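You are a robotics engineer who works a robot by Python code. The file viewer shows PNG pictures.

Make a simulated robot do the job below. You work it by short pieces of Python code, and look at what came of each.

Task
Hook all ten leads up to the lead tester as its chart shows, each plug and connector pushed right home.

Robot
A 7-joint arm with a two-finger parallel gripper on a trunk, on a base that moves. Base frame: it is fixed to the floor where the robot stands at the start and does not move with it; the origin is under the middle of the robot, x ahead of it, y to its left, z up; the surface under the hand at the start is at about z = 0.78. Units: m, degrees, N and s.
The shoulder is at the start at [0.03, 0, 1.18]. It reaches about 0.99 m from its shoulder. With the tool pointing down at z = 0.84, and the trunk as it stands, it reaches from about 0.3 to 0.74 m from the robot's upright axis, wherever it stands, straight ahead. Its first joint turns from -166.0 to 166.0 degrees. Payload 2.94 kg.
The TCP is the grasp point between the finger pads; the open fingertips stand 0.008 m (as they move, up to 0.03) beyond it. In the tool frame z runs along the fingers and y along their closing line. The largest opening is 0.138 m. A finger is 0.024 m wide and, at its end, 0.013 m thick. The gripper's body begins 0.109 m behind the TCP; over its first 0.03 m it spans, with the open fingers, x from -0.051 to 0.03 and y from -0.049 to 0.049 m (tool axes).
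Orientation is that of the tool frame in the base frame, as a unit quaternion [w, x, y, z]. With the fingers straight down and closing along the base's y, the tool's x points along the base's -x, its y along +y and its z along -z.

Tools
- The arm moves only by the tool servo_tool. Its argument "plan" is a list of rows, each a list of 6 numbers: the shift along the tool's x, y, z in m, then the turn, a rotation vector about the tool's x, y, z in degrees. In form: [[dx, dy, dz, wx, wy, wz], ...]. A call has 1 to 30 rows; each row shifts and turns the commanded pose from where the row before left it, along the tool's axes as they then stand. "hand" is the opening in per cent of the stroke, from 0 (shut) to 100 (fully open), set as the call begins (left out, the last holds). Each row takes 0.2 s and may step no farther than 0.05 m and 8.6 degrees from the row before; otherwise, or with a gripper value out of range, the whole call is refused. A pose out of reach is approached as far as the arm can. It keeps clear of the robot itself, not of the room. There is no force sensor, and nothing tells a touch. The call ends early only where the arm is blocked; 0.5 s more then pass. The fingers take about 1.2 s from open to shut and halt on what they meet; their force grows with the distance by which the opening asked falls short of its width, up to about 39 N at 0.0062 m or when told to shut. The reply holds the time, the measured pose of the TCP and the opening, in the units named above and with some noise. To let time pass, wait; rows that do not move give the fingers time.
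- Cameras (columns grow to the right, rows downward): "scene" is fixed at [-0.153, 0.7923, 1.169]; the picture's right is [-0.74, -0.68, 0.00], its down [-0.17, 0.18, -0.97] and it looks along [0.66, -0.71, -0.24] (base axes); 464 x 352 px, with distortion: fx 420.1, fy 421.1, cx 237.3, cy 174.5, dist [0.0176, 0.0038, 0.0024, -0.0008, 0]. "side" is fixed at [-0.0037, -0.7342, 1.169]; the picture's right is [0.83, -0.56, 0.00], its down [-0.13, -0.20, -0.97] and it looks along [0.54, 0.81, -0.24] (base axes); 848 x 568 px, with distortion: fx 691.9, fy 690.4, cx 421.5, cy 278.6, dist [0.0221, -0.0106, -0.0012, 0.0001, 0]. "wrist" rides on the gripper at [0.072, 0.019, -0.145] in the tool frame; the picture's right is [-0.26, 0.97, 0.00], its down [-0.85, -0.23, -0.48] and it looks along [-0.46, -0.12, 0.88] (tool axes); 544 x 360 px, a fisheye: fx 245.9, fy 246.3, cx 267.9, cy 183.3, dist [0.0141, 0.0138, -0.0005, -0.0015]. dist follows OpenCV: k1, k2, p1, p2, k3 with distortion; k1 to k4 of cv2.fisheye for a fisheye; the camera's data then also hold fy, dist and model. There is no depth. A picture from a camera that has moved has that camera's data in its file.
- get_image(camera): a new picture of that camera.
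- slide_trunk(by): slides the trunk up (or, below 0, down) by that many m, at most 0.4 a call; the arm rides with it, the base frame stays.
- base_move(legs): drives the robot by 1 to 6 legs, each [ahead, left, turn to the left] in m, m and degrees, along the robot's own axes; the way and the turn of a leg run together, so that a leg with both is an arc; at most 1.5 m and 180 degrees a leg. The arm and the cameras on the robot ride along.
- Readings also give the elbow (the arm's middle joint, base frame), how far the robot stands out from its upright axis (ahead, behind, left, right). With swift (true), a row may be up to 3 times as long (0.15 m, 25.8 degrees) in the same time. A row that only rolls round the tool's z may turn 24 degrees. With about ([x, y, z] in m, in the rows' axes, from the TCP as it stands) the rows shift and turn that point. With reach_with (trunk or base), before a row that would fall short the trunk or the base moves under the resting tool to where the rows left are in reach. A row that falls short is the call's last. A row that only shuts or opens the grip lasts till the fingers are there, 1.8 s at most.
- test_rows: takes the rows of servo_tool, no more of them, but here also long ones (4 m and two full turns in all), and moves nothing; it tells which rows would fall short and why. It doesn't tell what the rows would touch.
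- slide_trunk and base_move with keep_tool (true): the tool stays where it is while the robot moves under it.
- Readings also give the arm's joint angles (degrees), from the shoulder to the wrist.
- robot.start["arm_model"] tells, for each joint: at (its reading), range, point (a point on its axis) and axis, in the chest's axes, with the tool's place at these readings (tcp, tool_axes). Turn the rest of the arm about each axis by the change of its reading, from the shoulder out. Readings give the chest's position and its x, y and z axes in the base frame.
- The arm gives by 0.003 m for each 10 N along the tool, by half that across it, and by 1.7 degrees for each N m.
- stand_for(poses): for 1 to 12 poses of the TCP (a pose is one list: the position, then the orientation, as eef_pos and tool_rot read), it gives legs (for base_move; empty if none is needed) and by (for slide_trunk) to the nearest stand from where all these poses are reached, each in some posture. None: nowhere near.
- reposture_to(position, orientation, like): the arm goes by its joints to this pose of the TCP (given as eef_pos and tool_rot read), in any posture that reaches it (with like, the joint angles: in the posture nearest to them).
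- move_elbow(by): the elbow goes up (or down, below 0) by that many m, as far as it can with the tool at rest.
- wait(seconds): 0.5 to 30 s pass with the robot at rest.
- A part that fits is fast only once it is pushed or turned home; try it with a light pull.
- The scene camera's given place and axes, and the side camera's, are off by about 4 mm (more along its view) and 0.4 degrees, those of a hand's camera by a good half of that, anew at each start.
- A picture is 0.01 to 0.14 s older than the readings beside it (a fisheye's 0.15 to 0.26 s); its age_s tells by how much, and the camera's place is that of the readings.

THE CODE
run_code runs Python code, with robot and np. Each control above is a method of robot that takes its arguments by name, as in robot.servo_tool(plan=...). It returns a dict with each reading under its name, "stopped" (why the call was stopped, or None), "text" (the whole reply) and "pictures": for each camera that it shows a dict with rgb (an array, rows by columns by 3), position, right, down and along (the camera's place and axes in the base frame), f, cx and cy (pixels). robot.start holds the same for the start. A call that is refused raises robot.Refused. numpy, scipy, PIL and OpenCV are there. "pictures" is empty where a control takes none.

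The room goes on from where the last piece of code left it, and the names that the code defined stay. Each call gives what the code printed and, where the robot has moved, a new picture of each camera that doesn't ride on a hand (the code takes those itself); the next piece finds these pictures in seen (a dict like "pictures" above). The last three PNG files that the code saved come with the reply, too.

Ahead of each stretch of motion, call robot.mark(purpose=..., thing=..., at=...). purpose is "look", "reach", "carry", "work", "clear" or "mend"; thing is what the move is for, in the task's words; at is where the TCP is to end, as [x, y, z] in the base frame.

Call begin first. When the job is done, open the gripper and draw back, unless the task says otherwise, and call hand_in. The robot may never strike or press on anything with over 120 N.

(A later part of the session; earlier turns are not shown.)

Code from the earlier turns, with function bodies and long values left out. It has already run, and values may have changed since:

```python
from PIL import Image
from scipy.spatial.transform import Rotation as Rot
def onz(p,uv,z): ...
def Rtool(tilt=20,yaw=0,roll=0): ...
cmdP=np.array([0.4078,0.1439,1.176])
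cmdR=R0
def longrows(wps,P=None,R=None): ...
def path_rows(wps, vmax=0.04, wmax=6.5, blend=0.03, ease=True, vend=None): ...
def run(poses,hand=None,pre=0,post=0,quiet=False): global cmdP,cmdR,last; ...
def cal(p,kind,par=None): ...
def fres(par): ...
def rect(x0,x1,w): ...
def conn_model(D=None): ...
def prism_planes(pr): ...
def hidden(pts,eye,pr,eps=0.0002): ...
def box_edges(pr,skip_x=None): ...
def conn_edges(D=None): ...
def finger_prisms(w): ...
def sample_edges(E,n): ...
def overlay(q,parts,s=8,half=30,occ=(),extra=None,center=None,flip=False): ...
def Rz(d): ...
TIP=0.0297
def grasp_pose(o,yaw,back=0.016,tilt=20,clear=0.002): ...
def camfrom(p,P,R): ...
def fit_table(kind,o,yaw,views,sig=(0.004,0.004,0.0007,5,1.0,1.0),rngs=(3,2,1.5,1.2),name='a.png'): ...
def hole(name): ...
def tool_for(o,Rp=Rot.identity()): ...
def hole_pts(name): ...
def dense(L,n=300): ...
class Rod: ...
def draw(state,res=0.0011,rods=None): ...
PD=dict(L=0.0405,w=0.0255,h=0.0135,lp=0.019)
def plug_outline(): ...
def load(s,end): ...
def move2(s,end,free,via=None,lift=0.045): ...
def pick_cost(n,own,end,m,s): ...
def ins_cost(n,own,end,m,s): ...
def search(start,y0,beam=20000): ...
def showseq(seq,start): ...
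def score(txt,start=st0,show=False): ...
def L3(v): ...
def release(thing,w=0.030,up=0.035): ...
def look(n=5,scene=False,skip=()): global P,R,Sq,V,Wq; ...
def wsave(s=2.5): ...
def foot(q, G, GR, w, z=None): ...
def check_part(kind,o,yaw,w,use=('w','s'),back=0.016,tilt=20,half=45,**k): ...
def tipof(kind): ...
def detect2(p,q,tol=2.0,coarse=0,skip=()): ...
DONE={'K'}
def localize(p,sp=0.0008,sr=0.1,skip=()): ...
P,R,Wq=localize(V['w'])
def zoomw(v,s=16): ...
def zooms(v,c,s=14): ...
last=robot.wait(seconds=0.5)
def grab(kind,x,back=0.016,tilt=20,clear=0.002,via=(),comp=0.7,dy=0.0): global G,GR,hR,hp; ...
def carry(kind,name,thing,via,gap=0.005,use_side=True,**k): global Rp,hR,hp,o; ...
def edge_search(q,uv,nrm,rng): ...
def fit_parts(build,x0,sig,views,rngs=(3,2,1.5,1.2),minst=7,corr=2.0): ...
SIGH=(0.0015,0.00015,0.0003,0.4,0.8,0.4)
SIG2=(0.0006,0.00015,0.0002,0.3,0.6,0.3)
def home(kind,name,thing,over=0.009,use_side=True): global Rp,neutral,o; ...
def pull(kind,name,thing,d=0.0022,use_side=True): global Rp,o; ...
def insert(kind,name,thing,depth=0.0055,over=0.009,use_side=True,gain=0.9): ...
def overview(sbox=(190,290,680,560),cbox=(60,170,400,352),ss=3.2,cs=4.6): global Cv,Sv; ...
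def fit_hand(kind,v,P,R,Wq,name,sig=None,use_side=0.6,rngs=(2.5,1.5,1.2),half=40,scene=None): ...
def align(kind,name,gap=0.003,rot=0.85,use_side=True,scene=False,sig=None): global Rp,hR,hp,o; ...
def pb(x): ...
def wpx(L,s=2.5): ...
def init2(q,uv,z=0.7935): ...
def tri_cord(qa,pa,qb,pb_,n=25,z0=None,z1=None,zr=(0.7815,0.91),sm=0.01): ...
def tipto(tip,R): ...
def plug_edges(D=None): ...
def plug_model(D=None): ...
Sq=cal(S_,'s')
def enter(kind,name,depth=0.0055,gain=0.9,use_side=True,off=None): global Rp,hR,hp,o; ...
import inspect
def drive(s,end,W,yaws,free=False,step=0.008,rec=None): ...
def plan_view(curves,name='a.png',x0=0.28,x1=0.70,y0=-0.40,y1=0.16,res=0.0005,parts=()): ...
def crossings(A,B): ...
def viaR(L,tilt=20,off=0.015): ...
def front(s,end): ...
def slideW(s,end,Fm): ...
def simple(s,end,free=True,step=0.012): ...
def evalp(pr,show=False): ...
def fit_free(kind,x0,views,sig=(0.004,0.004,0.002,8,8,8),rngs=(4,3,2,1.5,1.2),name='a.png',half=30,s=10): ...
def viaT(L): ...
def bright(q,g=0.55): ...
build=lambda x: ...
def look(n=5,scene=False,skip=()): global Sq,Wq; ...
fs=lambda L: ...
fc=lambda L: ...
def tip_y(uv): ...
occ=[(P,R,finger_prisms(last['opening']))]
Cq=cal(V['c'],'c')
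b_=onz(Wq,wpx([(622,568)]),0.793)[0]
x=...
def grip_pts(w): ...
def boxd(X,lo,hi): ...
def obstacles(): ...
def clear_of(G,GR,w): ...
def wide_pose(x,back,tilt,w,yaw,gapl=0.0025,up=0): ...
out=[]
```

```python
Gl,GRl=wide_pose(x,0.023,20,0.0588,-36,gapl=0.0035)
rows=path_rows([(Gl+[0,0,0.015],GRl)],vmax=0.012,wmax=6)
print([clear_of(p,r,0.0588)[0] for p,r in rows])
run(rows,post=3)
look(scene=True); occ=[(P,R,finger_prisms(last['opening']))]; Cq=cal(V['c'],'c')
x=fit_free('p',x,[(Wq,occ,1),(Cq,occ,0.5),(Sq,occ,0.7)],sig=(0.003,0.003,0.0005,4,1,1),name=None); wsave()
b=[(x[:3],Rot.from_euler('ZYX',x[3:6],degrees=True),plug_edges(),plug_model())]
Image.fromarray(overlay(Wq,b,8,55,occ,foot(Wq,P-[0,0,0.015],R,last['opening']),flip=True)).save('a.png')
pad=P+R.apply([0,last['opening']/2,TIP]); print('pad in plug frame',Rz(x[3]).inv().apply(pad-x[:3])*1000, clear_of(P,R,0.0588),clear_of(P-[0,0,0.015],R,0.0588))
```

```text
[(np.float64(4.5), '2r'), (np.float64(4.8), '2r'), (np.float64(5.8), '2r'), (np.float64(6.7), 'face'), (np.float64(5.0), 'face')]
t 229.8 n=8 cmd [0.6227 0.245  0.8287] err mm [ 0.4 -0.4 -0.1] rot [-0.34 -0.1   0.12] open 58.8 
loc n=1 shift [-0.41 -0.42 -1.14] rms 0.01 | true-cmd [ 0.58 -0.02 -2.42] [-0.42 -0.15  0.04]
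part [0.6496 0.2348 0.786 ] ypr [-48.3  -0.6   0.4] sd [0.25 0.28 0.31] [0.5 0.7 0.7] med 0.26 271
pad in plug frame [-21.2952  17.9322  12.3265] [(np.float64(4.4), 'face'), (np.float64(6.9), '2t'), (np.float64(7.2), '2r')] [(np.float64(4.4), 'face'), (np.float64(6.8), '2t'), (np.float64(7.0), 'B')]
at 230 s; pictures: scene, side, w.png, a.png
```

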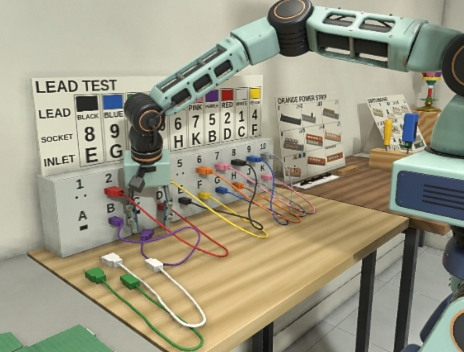

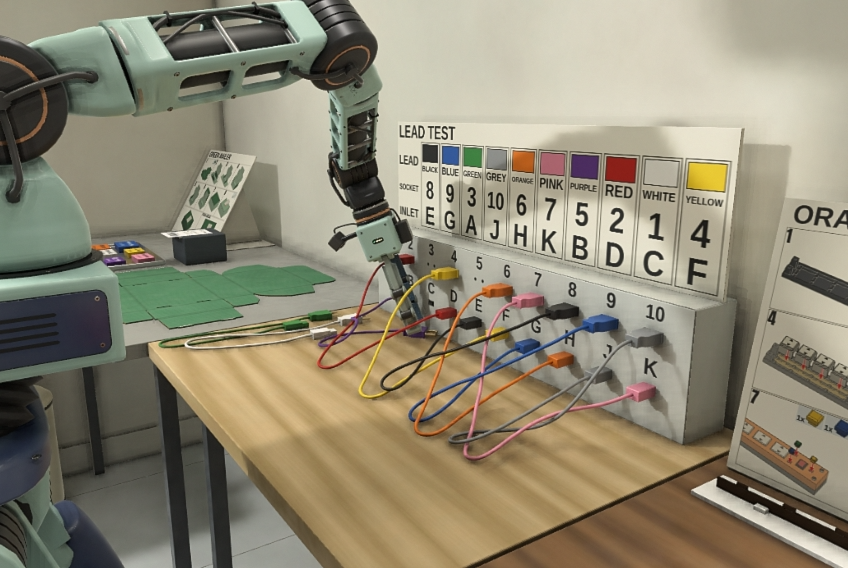

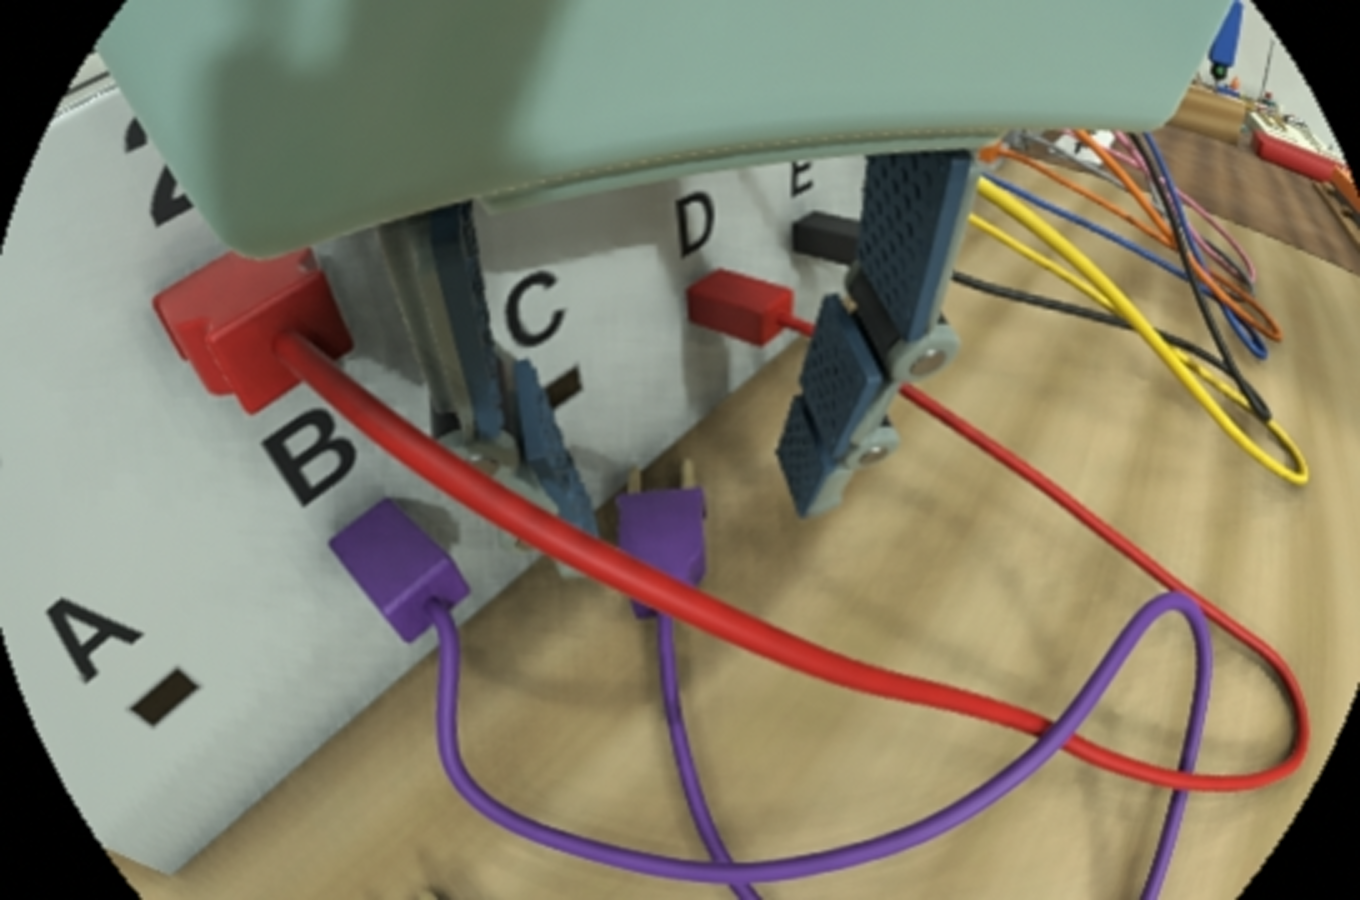

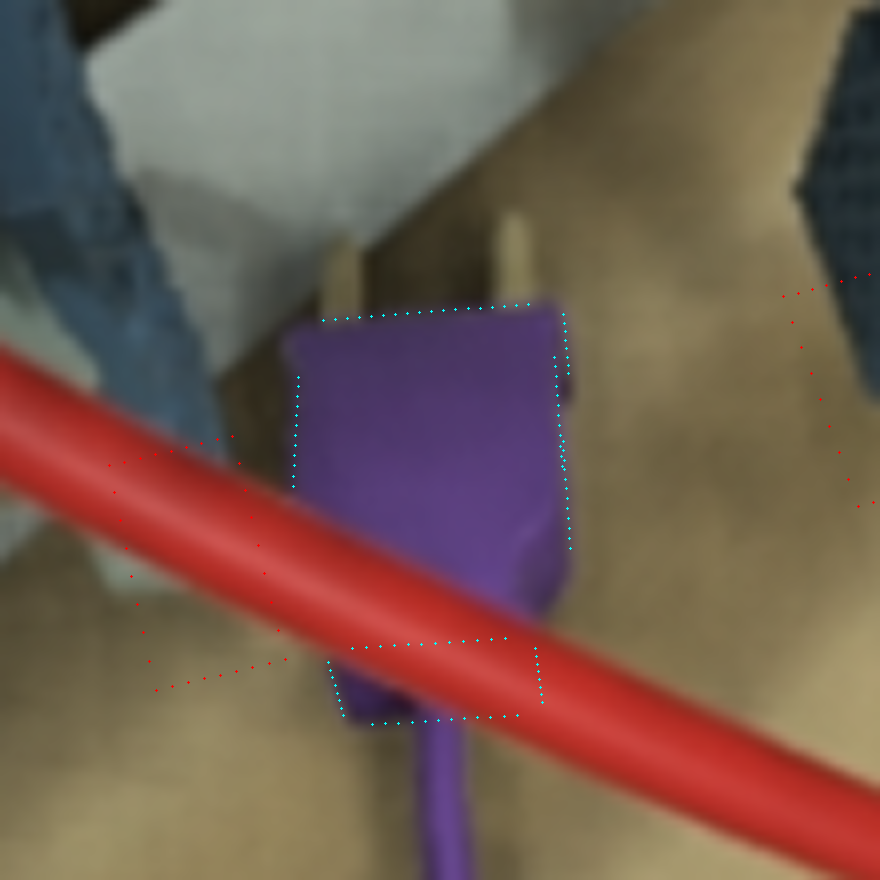

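```python
w=0.0588; pad0=cmdP+cmdR.apply([0,w/2,TIP])-[0,0,0.0135]
a_,l_=Rz(x[3]).apply([1,0,0]),Rz(x[3]).apply([0,1,0])
def at_pad(p,yaw,tilt=20): Rr=Rtool(tilt,yaw); return (p-Rr.apply([0,w/2,TIP]),Rr)
rows=path_rows([at_pad(pad0,-36),at_pad(pad0-0.004*l_+0.0015*a_,-41),at_pad(pad0-0.014*l_+0.004*a_,-51)],vmax=0.008,wmax=5,blend=0.002)
print([(float(clear_of(p,r,w)[0][0]),clear_of(p,r,w)[0][1]) for p,r in rows])
run(rows,post=3)
look(scene=True); occ=[(P,R,finger_prisms(last['opening']))]; Cq=cal(V['c'],'c'); wsave()
x1=x.copy(); x1[:3]-=0.010*l_; x1[3]=-51
x=fit_free('p',x1,[(Wq,occ,1),(Cq,occ,0.5),(Sq,occ,0.7)],sig=(0.004,0.004,0.0005,6,1.5,1.5),half=32,s=10)
pad=P+R.apply([0,last['opening']/2,TIP]); print('pad in plug frame',Rz(x[3]).inv().apply(pad-x[:3])*1000, clear_of(P,R,0.0588))
```

```text
[(5.0, 'face'), (5.0, 'face'), (5.7, 'face'), (7.4, 'face'), (8.5, '2r'), (8.3, '2r'), (7.8, '2r')]
t 231.9 n=10 cmd [0.6112 0.2399 0.8152] err mm [-1.1 -0.5 -0.7] rot [-0.26  0.09  0.07] open 58.8 
loc n=0 shift [0. 0. 0.] rms -1.00 | true-cmd [-0.27 -1.82 -0.43] [-0.22  0.15 -0.04]
part [0.6402 0.2294 0.7858] ypr [-50.9  -1.4   0.7] sd [0.98 0.81 0.39] [1.7 0.9 1.4] med 0.39 149
pad in plug frame [-14.989   11.9862   0.9518] [(np.float64(7.6), '2r'), (np.float64(10.0), '2t'), (np.float64(10.6), 'face')]
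at 232 s; pictures: scene, side, w.png, a.png
```

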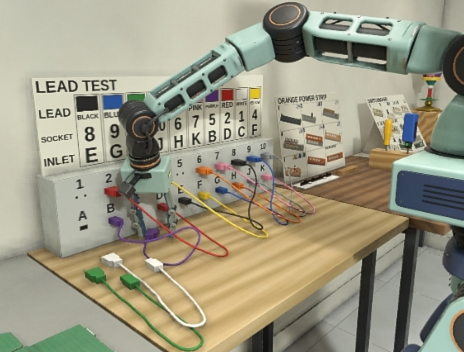

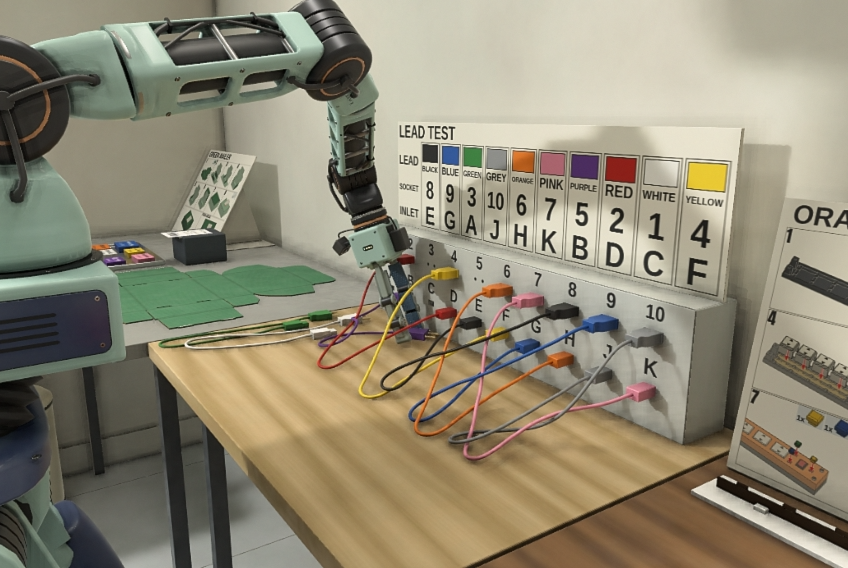

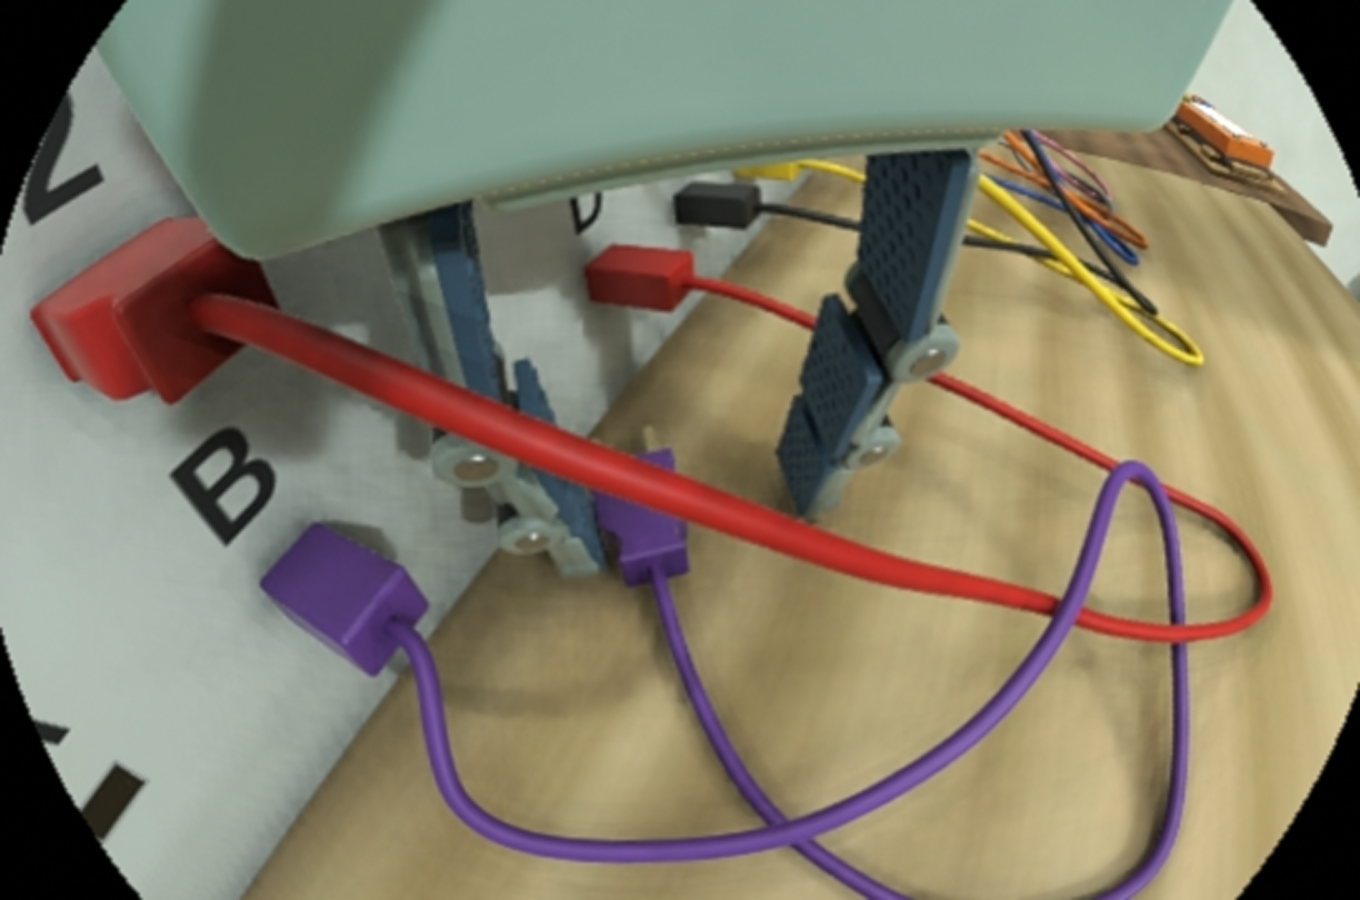

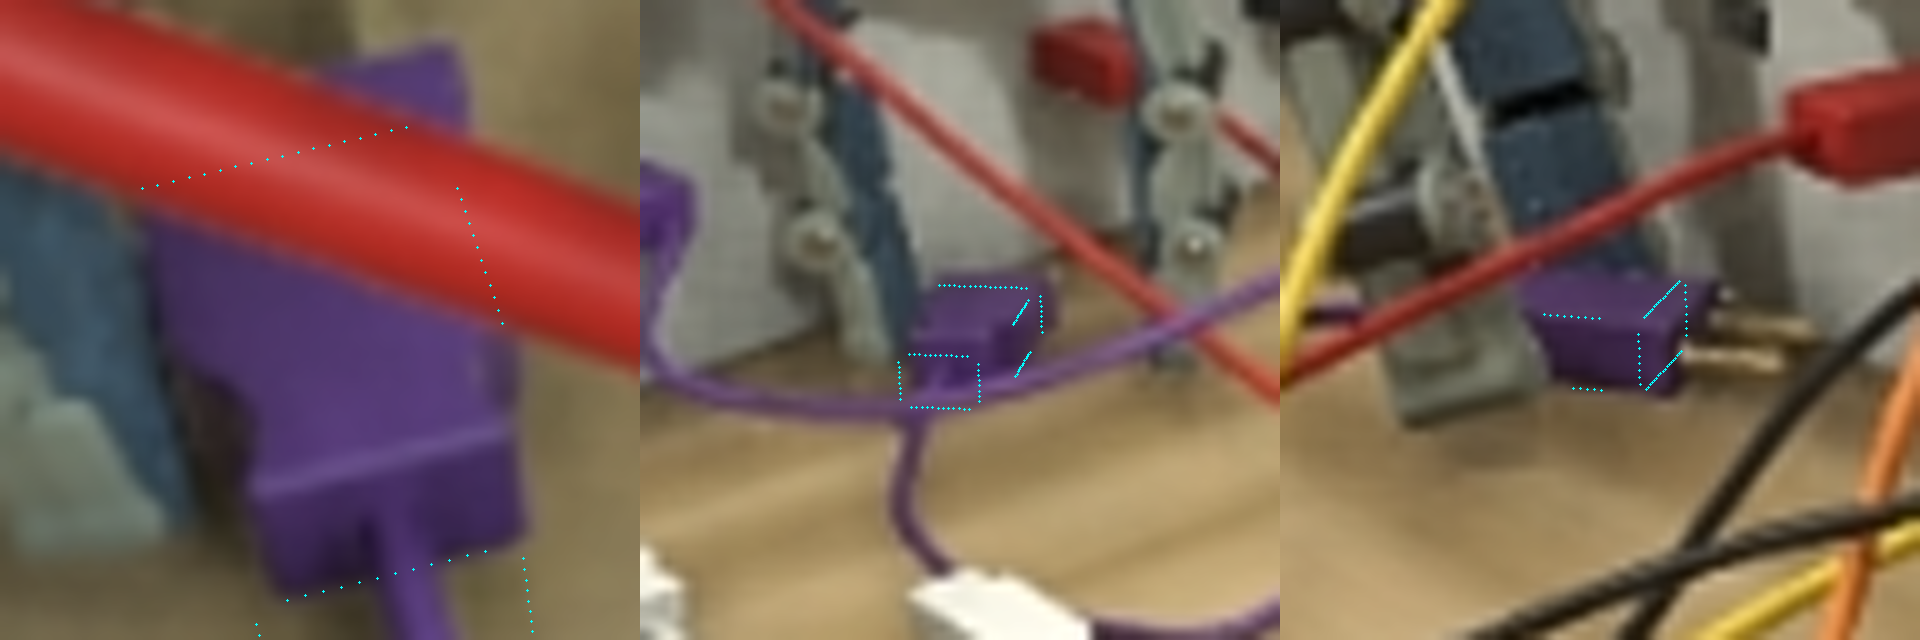

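```python
b_=onz(Wq,wpx([(654,555)]),0.7935)[0]; print(b_)
for yw,pit in ((-56,0),(-56,4),(-52,2)):
    o_=b_+Rz(yw).apply([0.0404,0,0])
    x=fit_free('p',[o_[0],o_[1],0.7863,yw,pit,0],[(Wq,occ,1),(Cq,occ,0.6),(Sq,occ,0.8)],sig=(0.004,0.004,0.001,6,3,3),rngs=(3,2,1.5,1.2),half=32,s=10)
print('pad in plug frame',Rz(x[3]).inv().apply(pad-x[:3])*1000)
```

```text
[0.6175 0.2542 0.7935]
part [0.6433 0.2215 0.7868] ypr [-52.2  -1.3   1.1] sd [0.37 0.37 0.34] [0.6 0.7 1.3] med 0.31 244
part [0.643  0.2218 0.7868] ypr [-52.3  -0.6   0.9] sd [0.38 0.36 0.32] [0.6 0.7 1.4] med 0.32 246
part [0.6431 0.2218 0.7868] ypr [-52.2  -0.8   1.3] sd [0.37 0.36 0.33] [0.6 0.7 1.3] med 0.29 246
pad in plug frame [-22.9791  13.9711  -0.0578]
at 232 s; pictures: a.png
```

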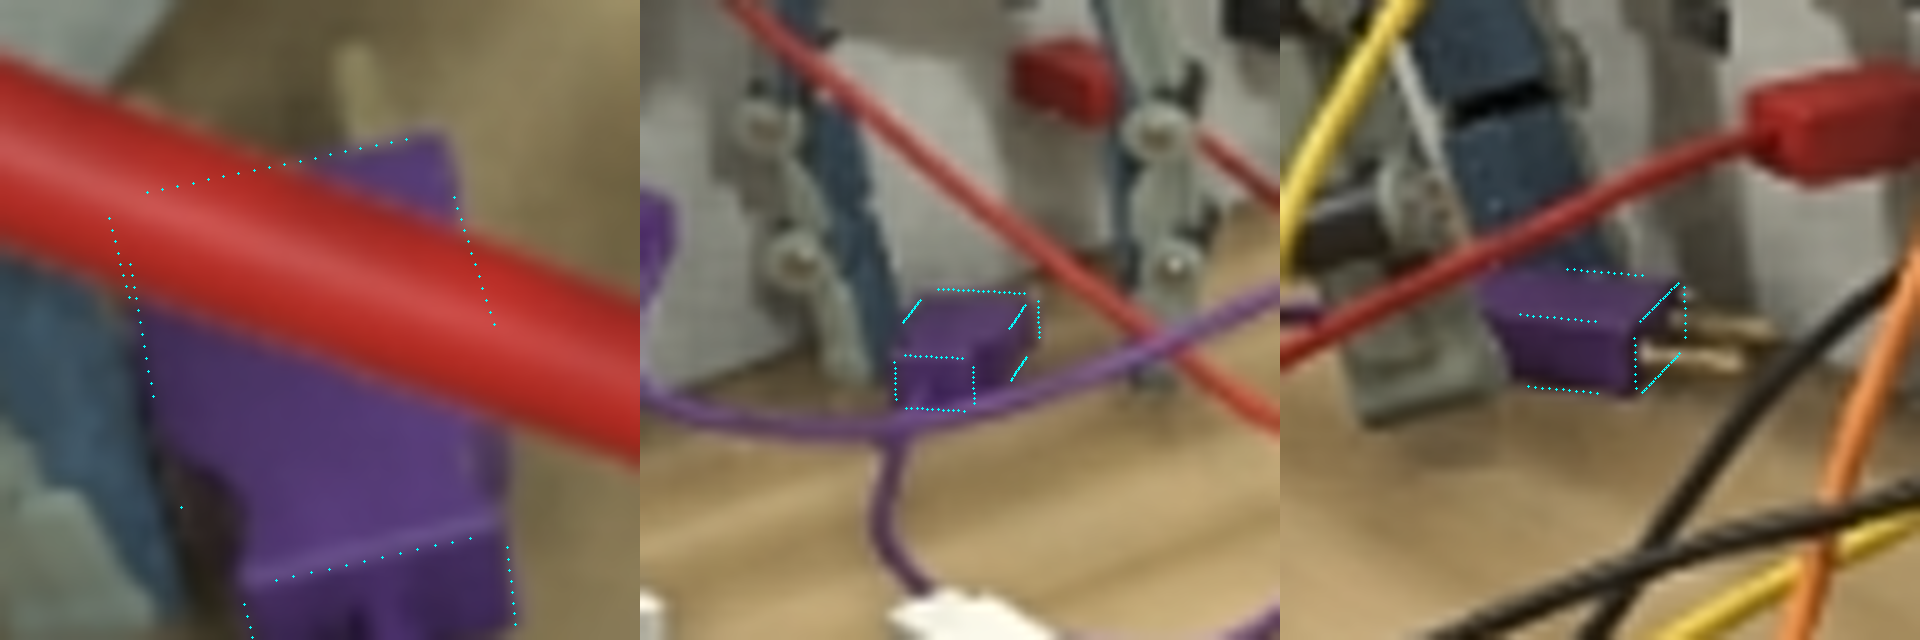

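```python
Rn=Rtool(20,-53); run([(tipto(cmdP+cmdR.apply([0,0,TIP])+[0,0,-0.0007],Rn),Rn)]); run([],hand=0,pre=1)
run([],post=1,quiet=True) if False else None
look(scene=True); occ=[(P,R,finger_prisms(last['opening']))]; Cq=cal(V['c'],'c'); wsave()
o_=P+R.apply([0,0,TIP])+Rz(-53).apply([0.0235,0,0])
x=fit_free('p',[o_[0],o_[1],0.7863,-53,0,0],[(Wq,occ,1),(Cq,occ,0.6),(Sq,occ,0.8)],sig=(0.003,0.003,0.001,3,3,2),half=32,s=10)
print('tip in plug frame',Rz(x[3]).inv().apply(P+R.apply([0,0,TIP])-x[:3])*1000,last['opening'])
```

```text
t 232.6 n=1 cmd [0.6115 0.2401 0.8145] err mm [ 0.5  0.7 -1.7] rot [-0.14  0.11 -0.01] open 58.8 
t 233.5 n=1 cmd [0.6115 0.2401 0.8145] err mm [ 0.6  0.9 -1.5] rot [-0.14  0.11 -0.01] open 28.8 
loc n=0 shift [0. 0. 0.] rms -1.00 | true-cmd [ 1.98  0.34 -0.39] [-0.22  0.01 -0.1 ]
part [0.6314 0.2106 0.7866] ypr [-55.1  -0.5   0.9] sd [0.56 0.48 0.27] [1.2 0.6 1.3] med 0.34 173
tip in plug frame [-24.5535   2.6188  -0.3457] 0.0288
at 234 s; pictures: scene, side, w.png, a.png
```

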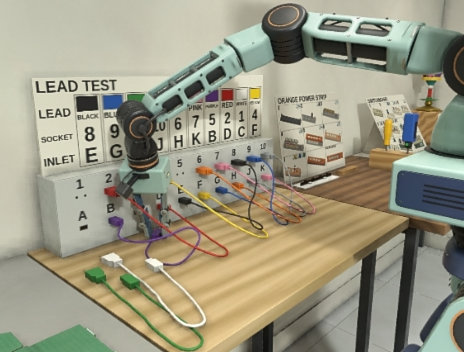

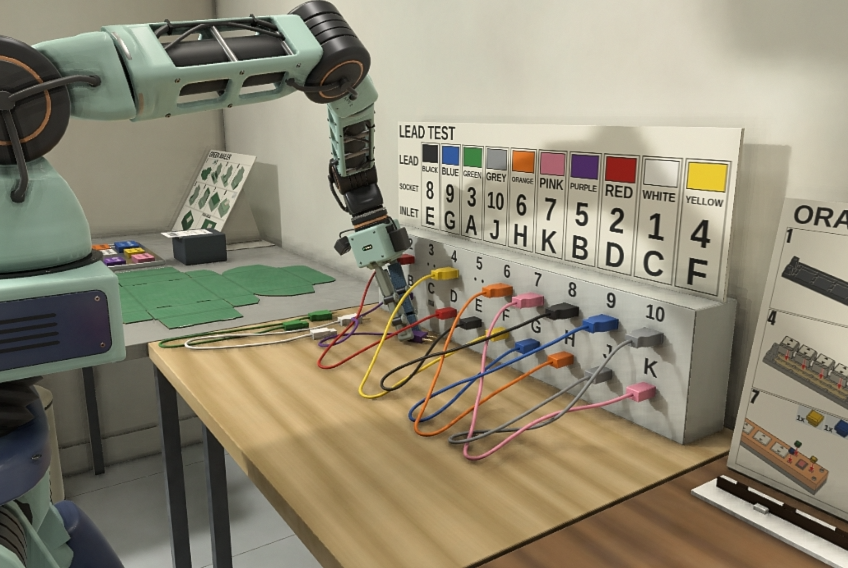

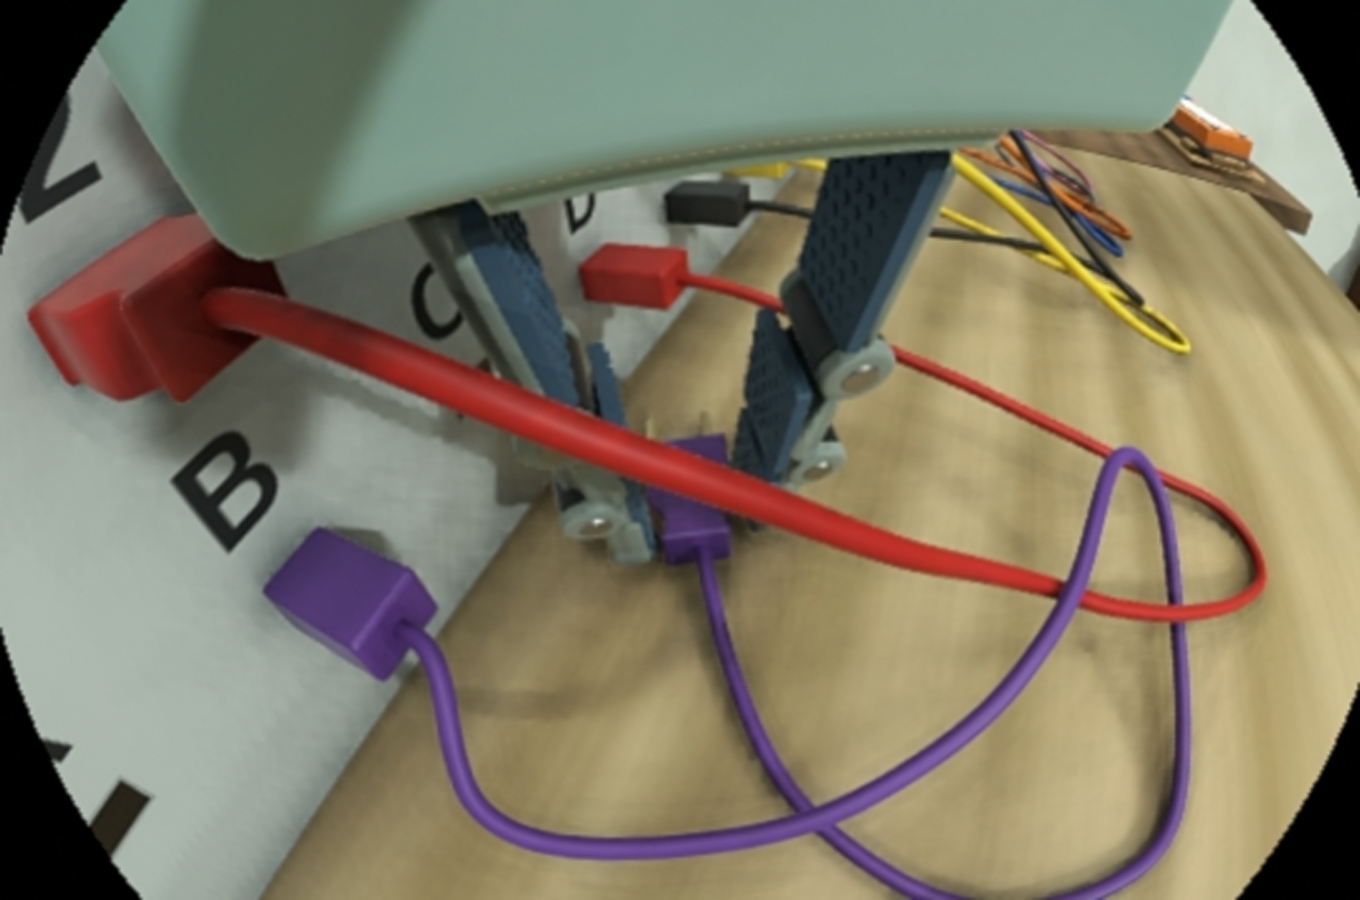

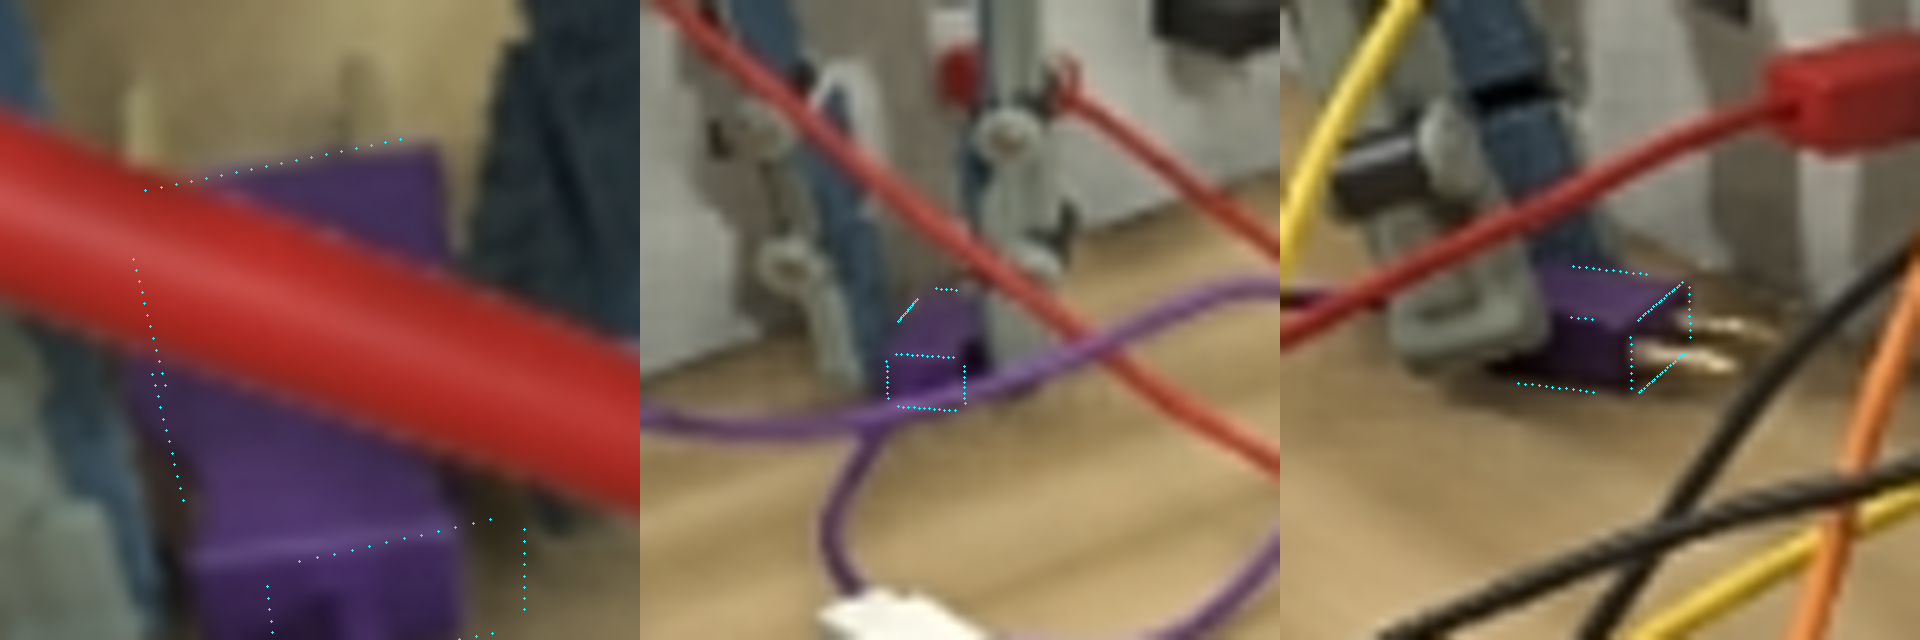

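```python
look(8,scene=True); occ=[(P,R,finger_prisms(0.0288))]; Cq=cal(V['c'],'c'); wsave(); print(V['w'].keys())
b_=onz(Wq,wpx([(697,530)]),0.7930)[0]; f_=onz(Wq,wpx([(725,433)]),0.7930)[0]; print(b_,f_)
for yw in (-57,-64,-60):
    o_=b_+Rz(yw).apply([0.0404,0,0])
    x=fit_free('p',[o_[0],o_[1],0.7863,yw,0,0],[(Wq,occ,1),(Cq,occ,0.4),(Sq,occ,0.5)],sig=(0.002,0.002,0.001,4,3,2),rngs=(2.5,1.5,1.2),half=40,s=8)
print('tip in plug frame',Rz(x[3]).inv().apply(P+R.apply([0,0,TIP])-x[:3])*1000)
```

```text
loc n=0 shift [0. 0. 0.] rms -1.00 | true-cmd [ 1.98  0.34 -0.39] [-0.22  0.01 -0.1 ]
dict_keys(['position', 'right', 'down', 'along', 'f', 'cx', 'cy', 'fy', 'dist', 'model', 'age_s', 'rgb', 'f32'])
[0.6128 0.2445 0.793 ] [0.6192 0.204  0.793 ]
part [0.6331 0.2105 0.7858] ypr [-60.4  -0.8   0.5] sd [0.59 0.56 0.42] [1.1 0.5 1.4] med 0.33 182
part [0.6314 0.2097 0.786 ] ypr [-63.2  -0.8  -0.8] sd [0.97 0.57 0.4 ] [1.5 0.5 1.4] med 0.38 177
part [0.632  0.2102 0.7858] ypr [-61.9   1.8   0.2] sd [0.8  0.63 0.46] [1.3 0.6 1.4] med 0.46 182
tip in plug frame [-25.3326  -0.5842   0.4726]
at 234 s; pictures: w.png, a.png
```

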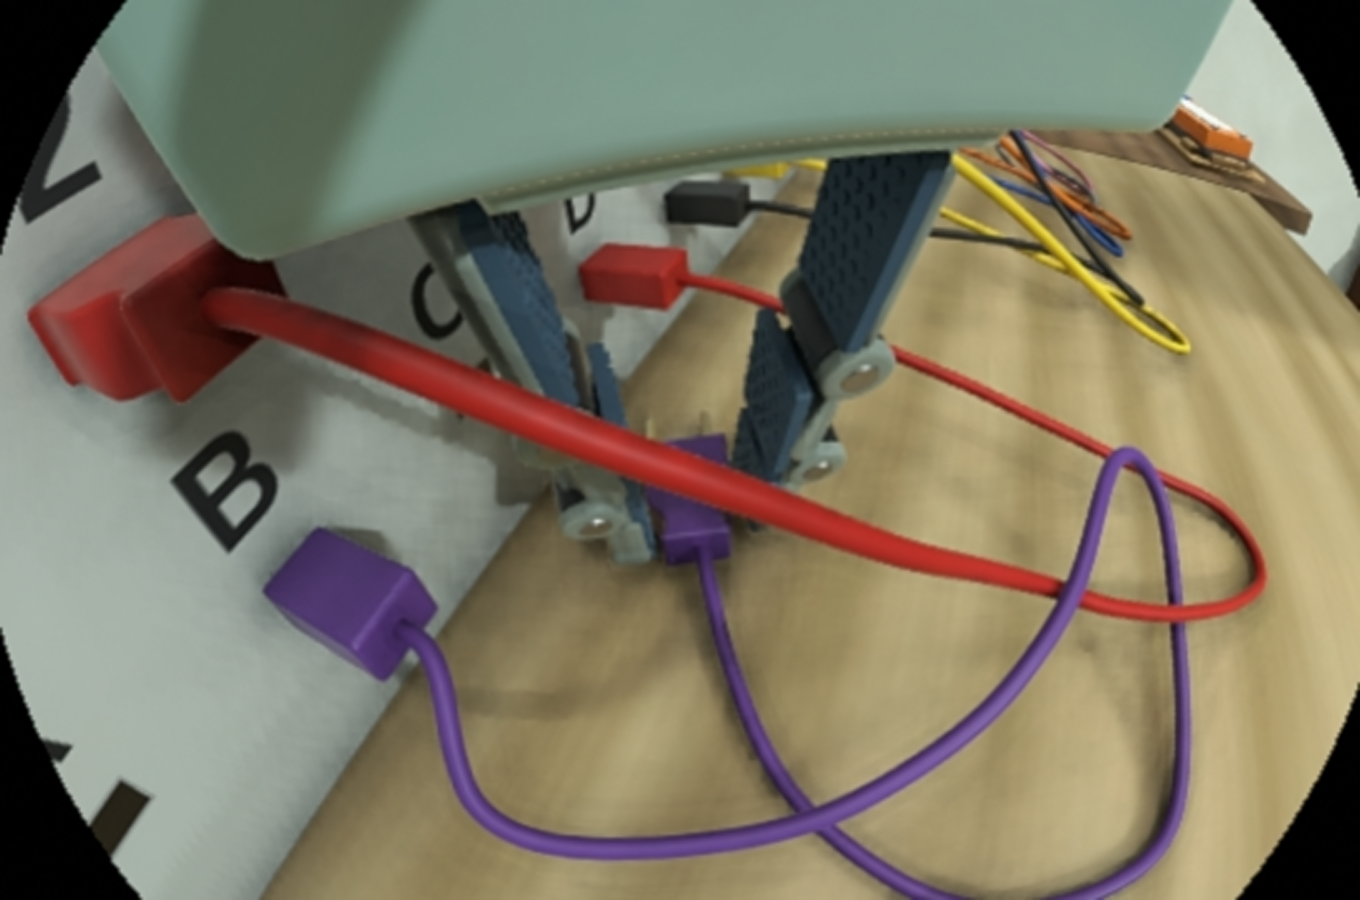

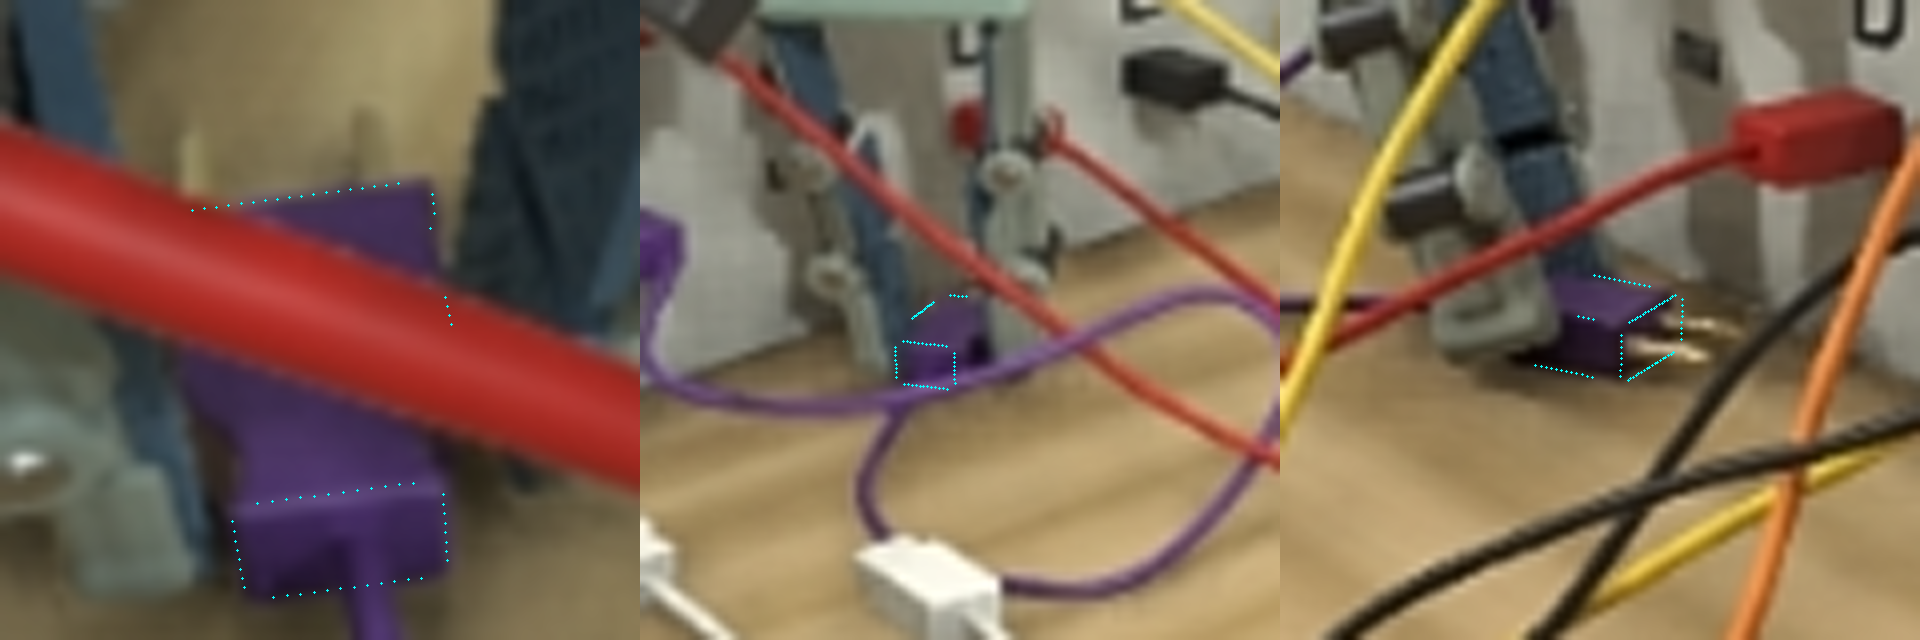

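```python
x=np.array([0.6324,0.2102,0.786,-61.3,0,0])
hp=R.inv().apply(x[:3]-P); hR=R.inv()*Rot.from_euler('ZYX',x[3:6],degrees=True); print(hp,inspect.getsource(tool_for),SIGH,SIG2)
Tp,TR=tool_for(hole(5)-[PD['lp']+0.008,0,0]); print(Tp,TR.as_euler('ZYX',degrees=True))
vv=[w_+(b,) for w_,b in zip(viaT([((0.604,0.238,0.80),20,-46),((0.592,0.232,0.86),20,-24),((0.580,0.215,0.918),20,-8),((0.578,0.118,0.916),20,8)]),(0.008,0.03,0.025,0.03))]+[(Tp-[0.02,0,0],TR),(Tp,TR)]
rows=path_rows(vv,vmax=0.026,wmax=6); print(len(rows),min(float(clear_of(p,r,0.028)[0][0]) for p,r in rows))
t=robot.test_rows(plan=longrows(rows)); print(t['text'][:200])
if 'every row' in t['text']:
    robot.mark(purpose='carry',thing='purple plug',at=L3(Tp)); run(rows,post=4)
    look(6,scene=True); o,Rp=fit_hand('p',V,P,R,Wq,5,sig=(0.002,0.001,0.001,3,4,1.5),rngs=(4,3,2,1.5,1.2),use_side=0.8); wsave()
```

```text
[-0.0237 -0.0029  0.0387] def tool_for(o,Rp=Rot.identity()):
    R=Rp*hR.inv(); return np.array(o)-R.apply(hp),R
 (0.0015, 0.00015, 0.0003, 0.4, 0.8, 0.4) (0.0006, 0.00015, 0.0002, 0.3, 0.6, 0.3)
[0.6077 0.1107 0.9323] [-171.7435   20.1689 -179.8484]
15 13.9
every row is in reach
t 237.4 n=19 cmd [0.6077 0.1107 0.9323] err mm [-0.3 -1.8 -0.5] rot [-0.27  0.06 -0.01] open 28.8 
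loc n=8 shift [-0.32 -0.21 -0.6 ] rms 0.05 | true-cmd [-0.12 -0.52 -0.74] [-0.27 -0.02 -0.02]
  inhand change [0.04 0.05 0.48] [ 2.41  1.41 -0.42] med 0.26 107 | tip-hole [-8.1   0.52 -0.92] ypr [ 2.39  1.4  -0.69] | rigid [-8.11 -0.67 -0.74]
at 237 s; pictures: scene, side, a.png, w.png
```

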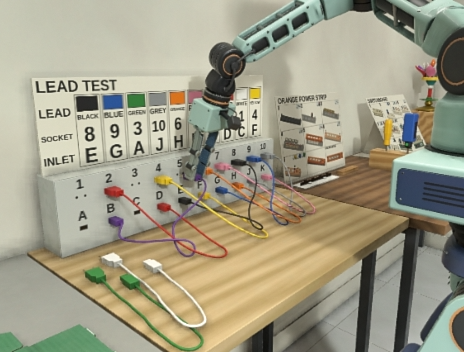

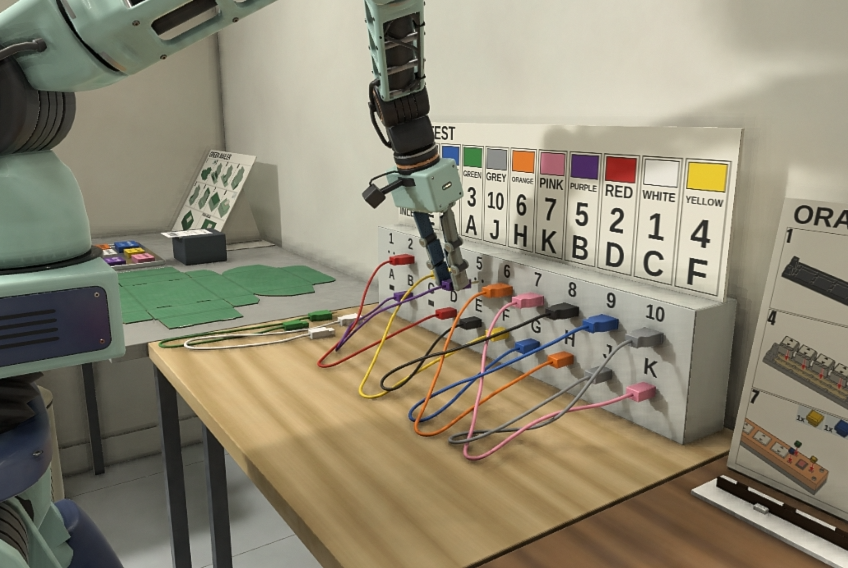

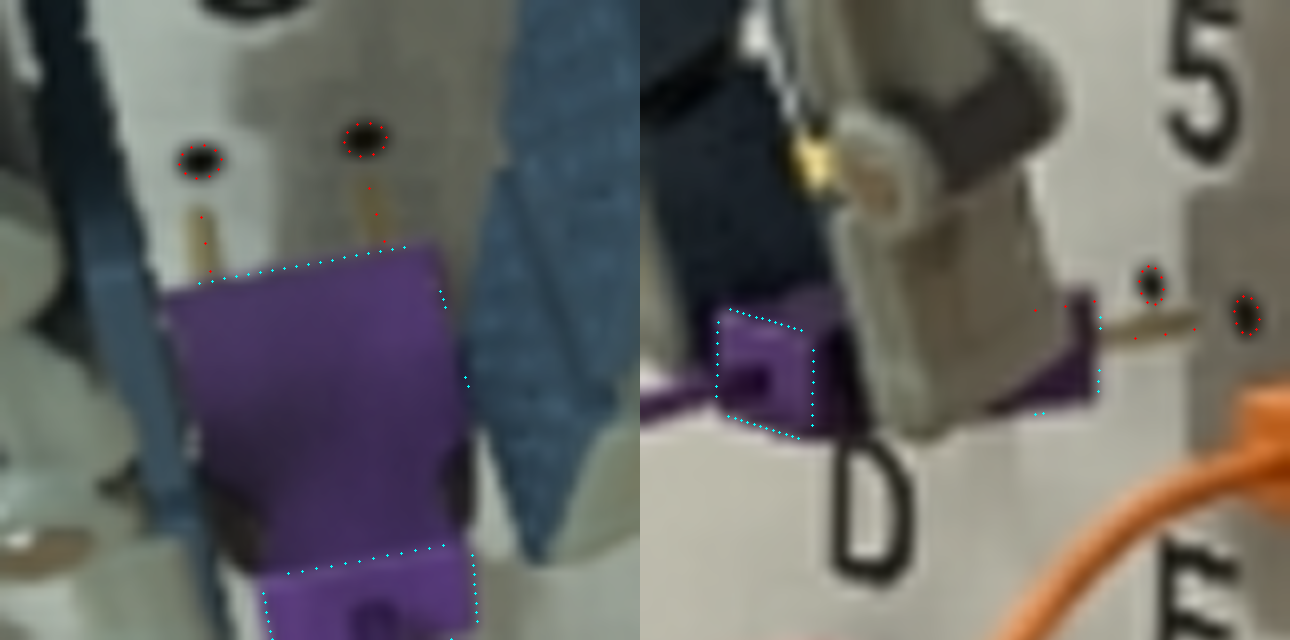

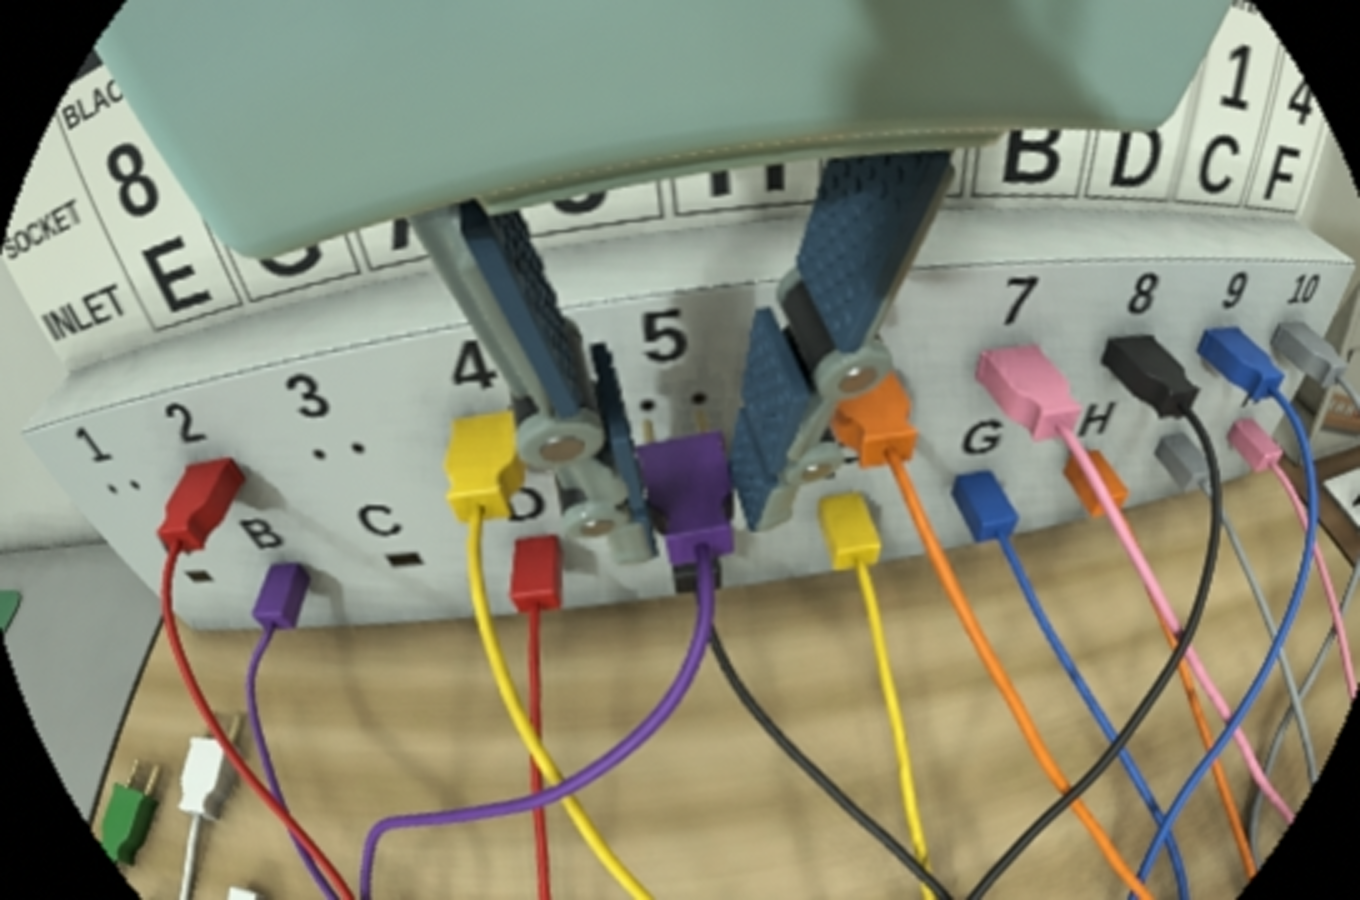

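```python
robot.mark(purpose='work',thing='push the purple plug into socket 5',at=[0.622,0.1107,0.9323])
align('p',5,gap=0.0035,rot=0.8,use_side=0.8,sig=(0.001,0.0005,0.0005,1.5,2,1))
print(cmdP)
```

```text
t 238.7 n=6 cmd [0.6117 0.1117 0.9319] err mm [ 0.4  0.1 -0.2] rot [ 0.2  -0.13  0.45] open 28.8 
loc n=7 shift [ 0.06 -0.51 -1.06] rms 0.05 | true-cmd [-0.11 -0.76 -1.  ] [ 0.18 -0.03  0.4 ]
  inhand change [-0.18  0.11  0.13] [ 0.3   0.16 -0.03] med 0.16 107 | tip-hole [-3.67  0.63 -0.36] ypr [1.2  0.41 0.27] | rigid [-3.49  0.38 -0.42]
[0.6117 0.1117 0.9319]
at 239 s; pictures: scene, side, a.png
```

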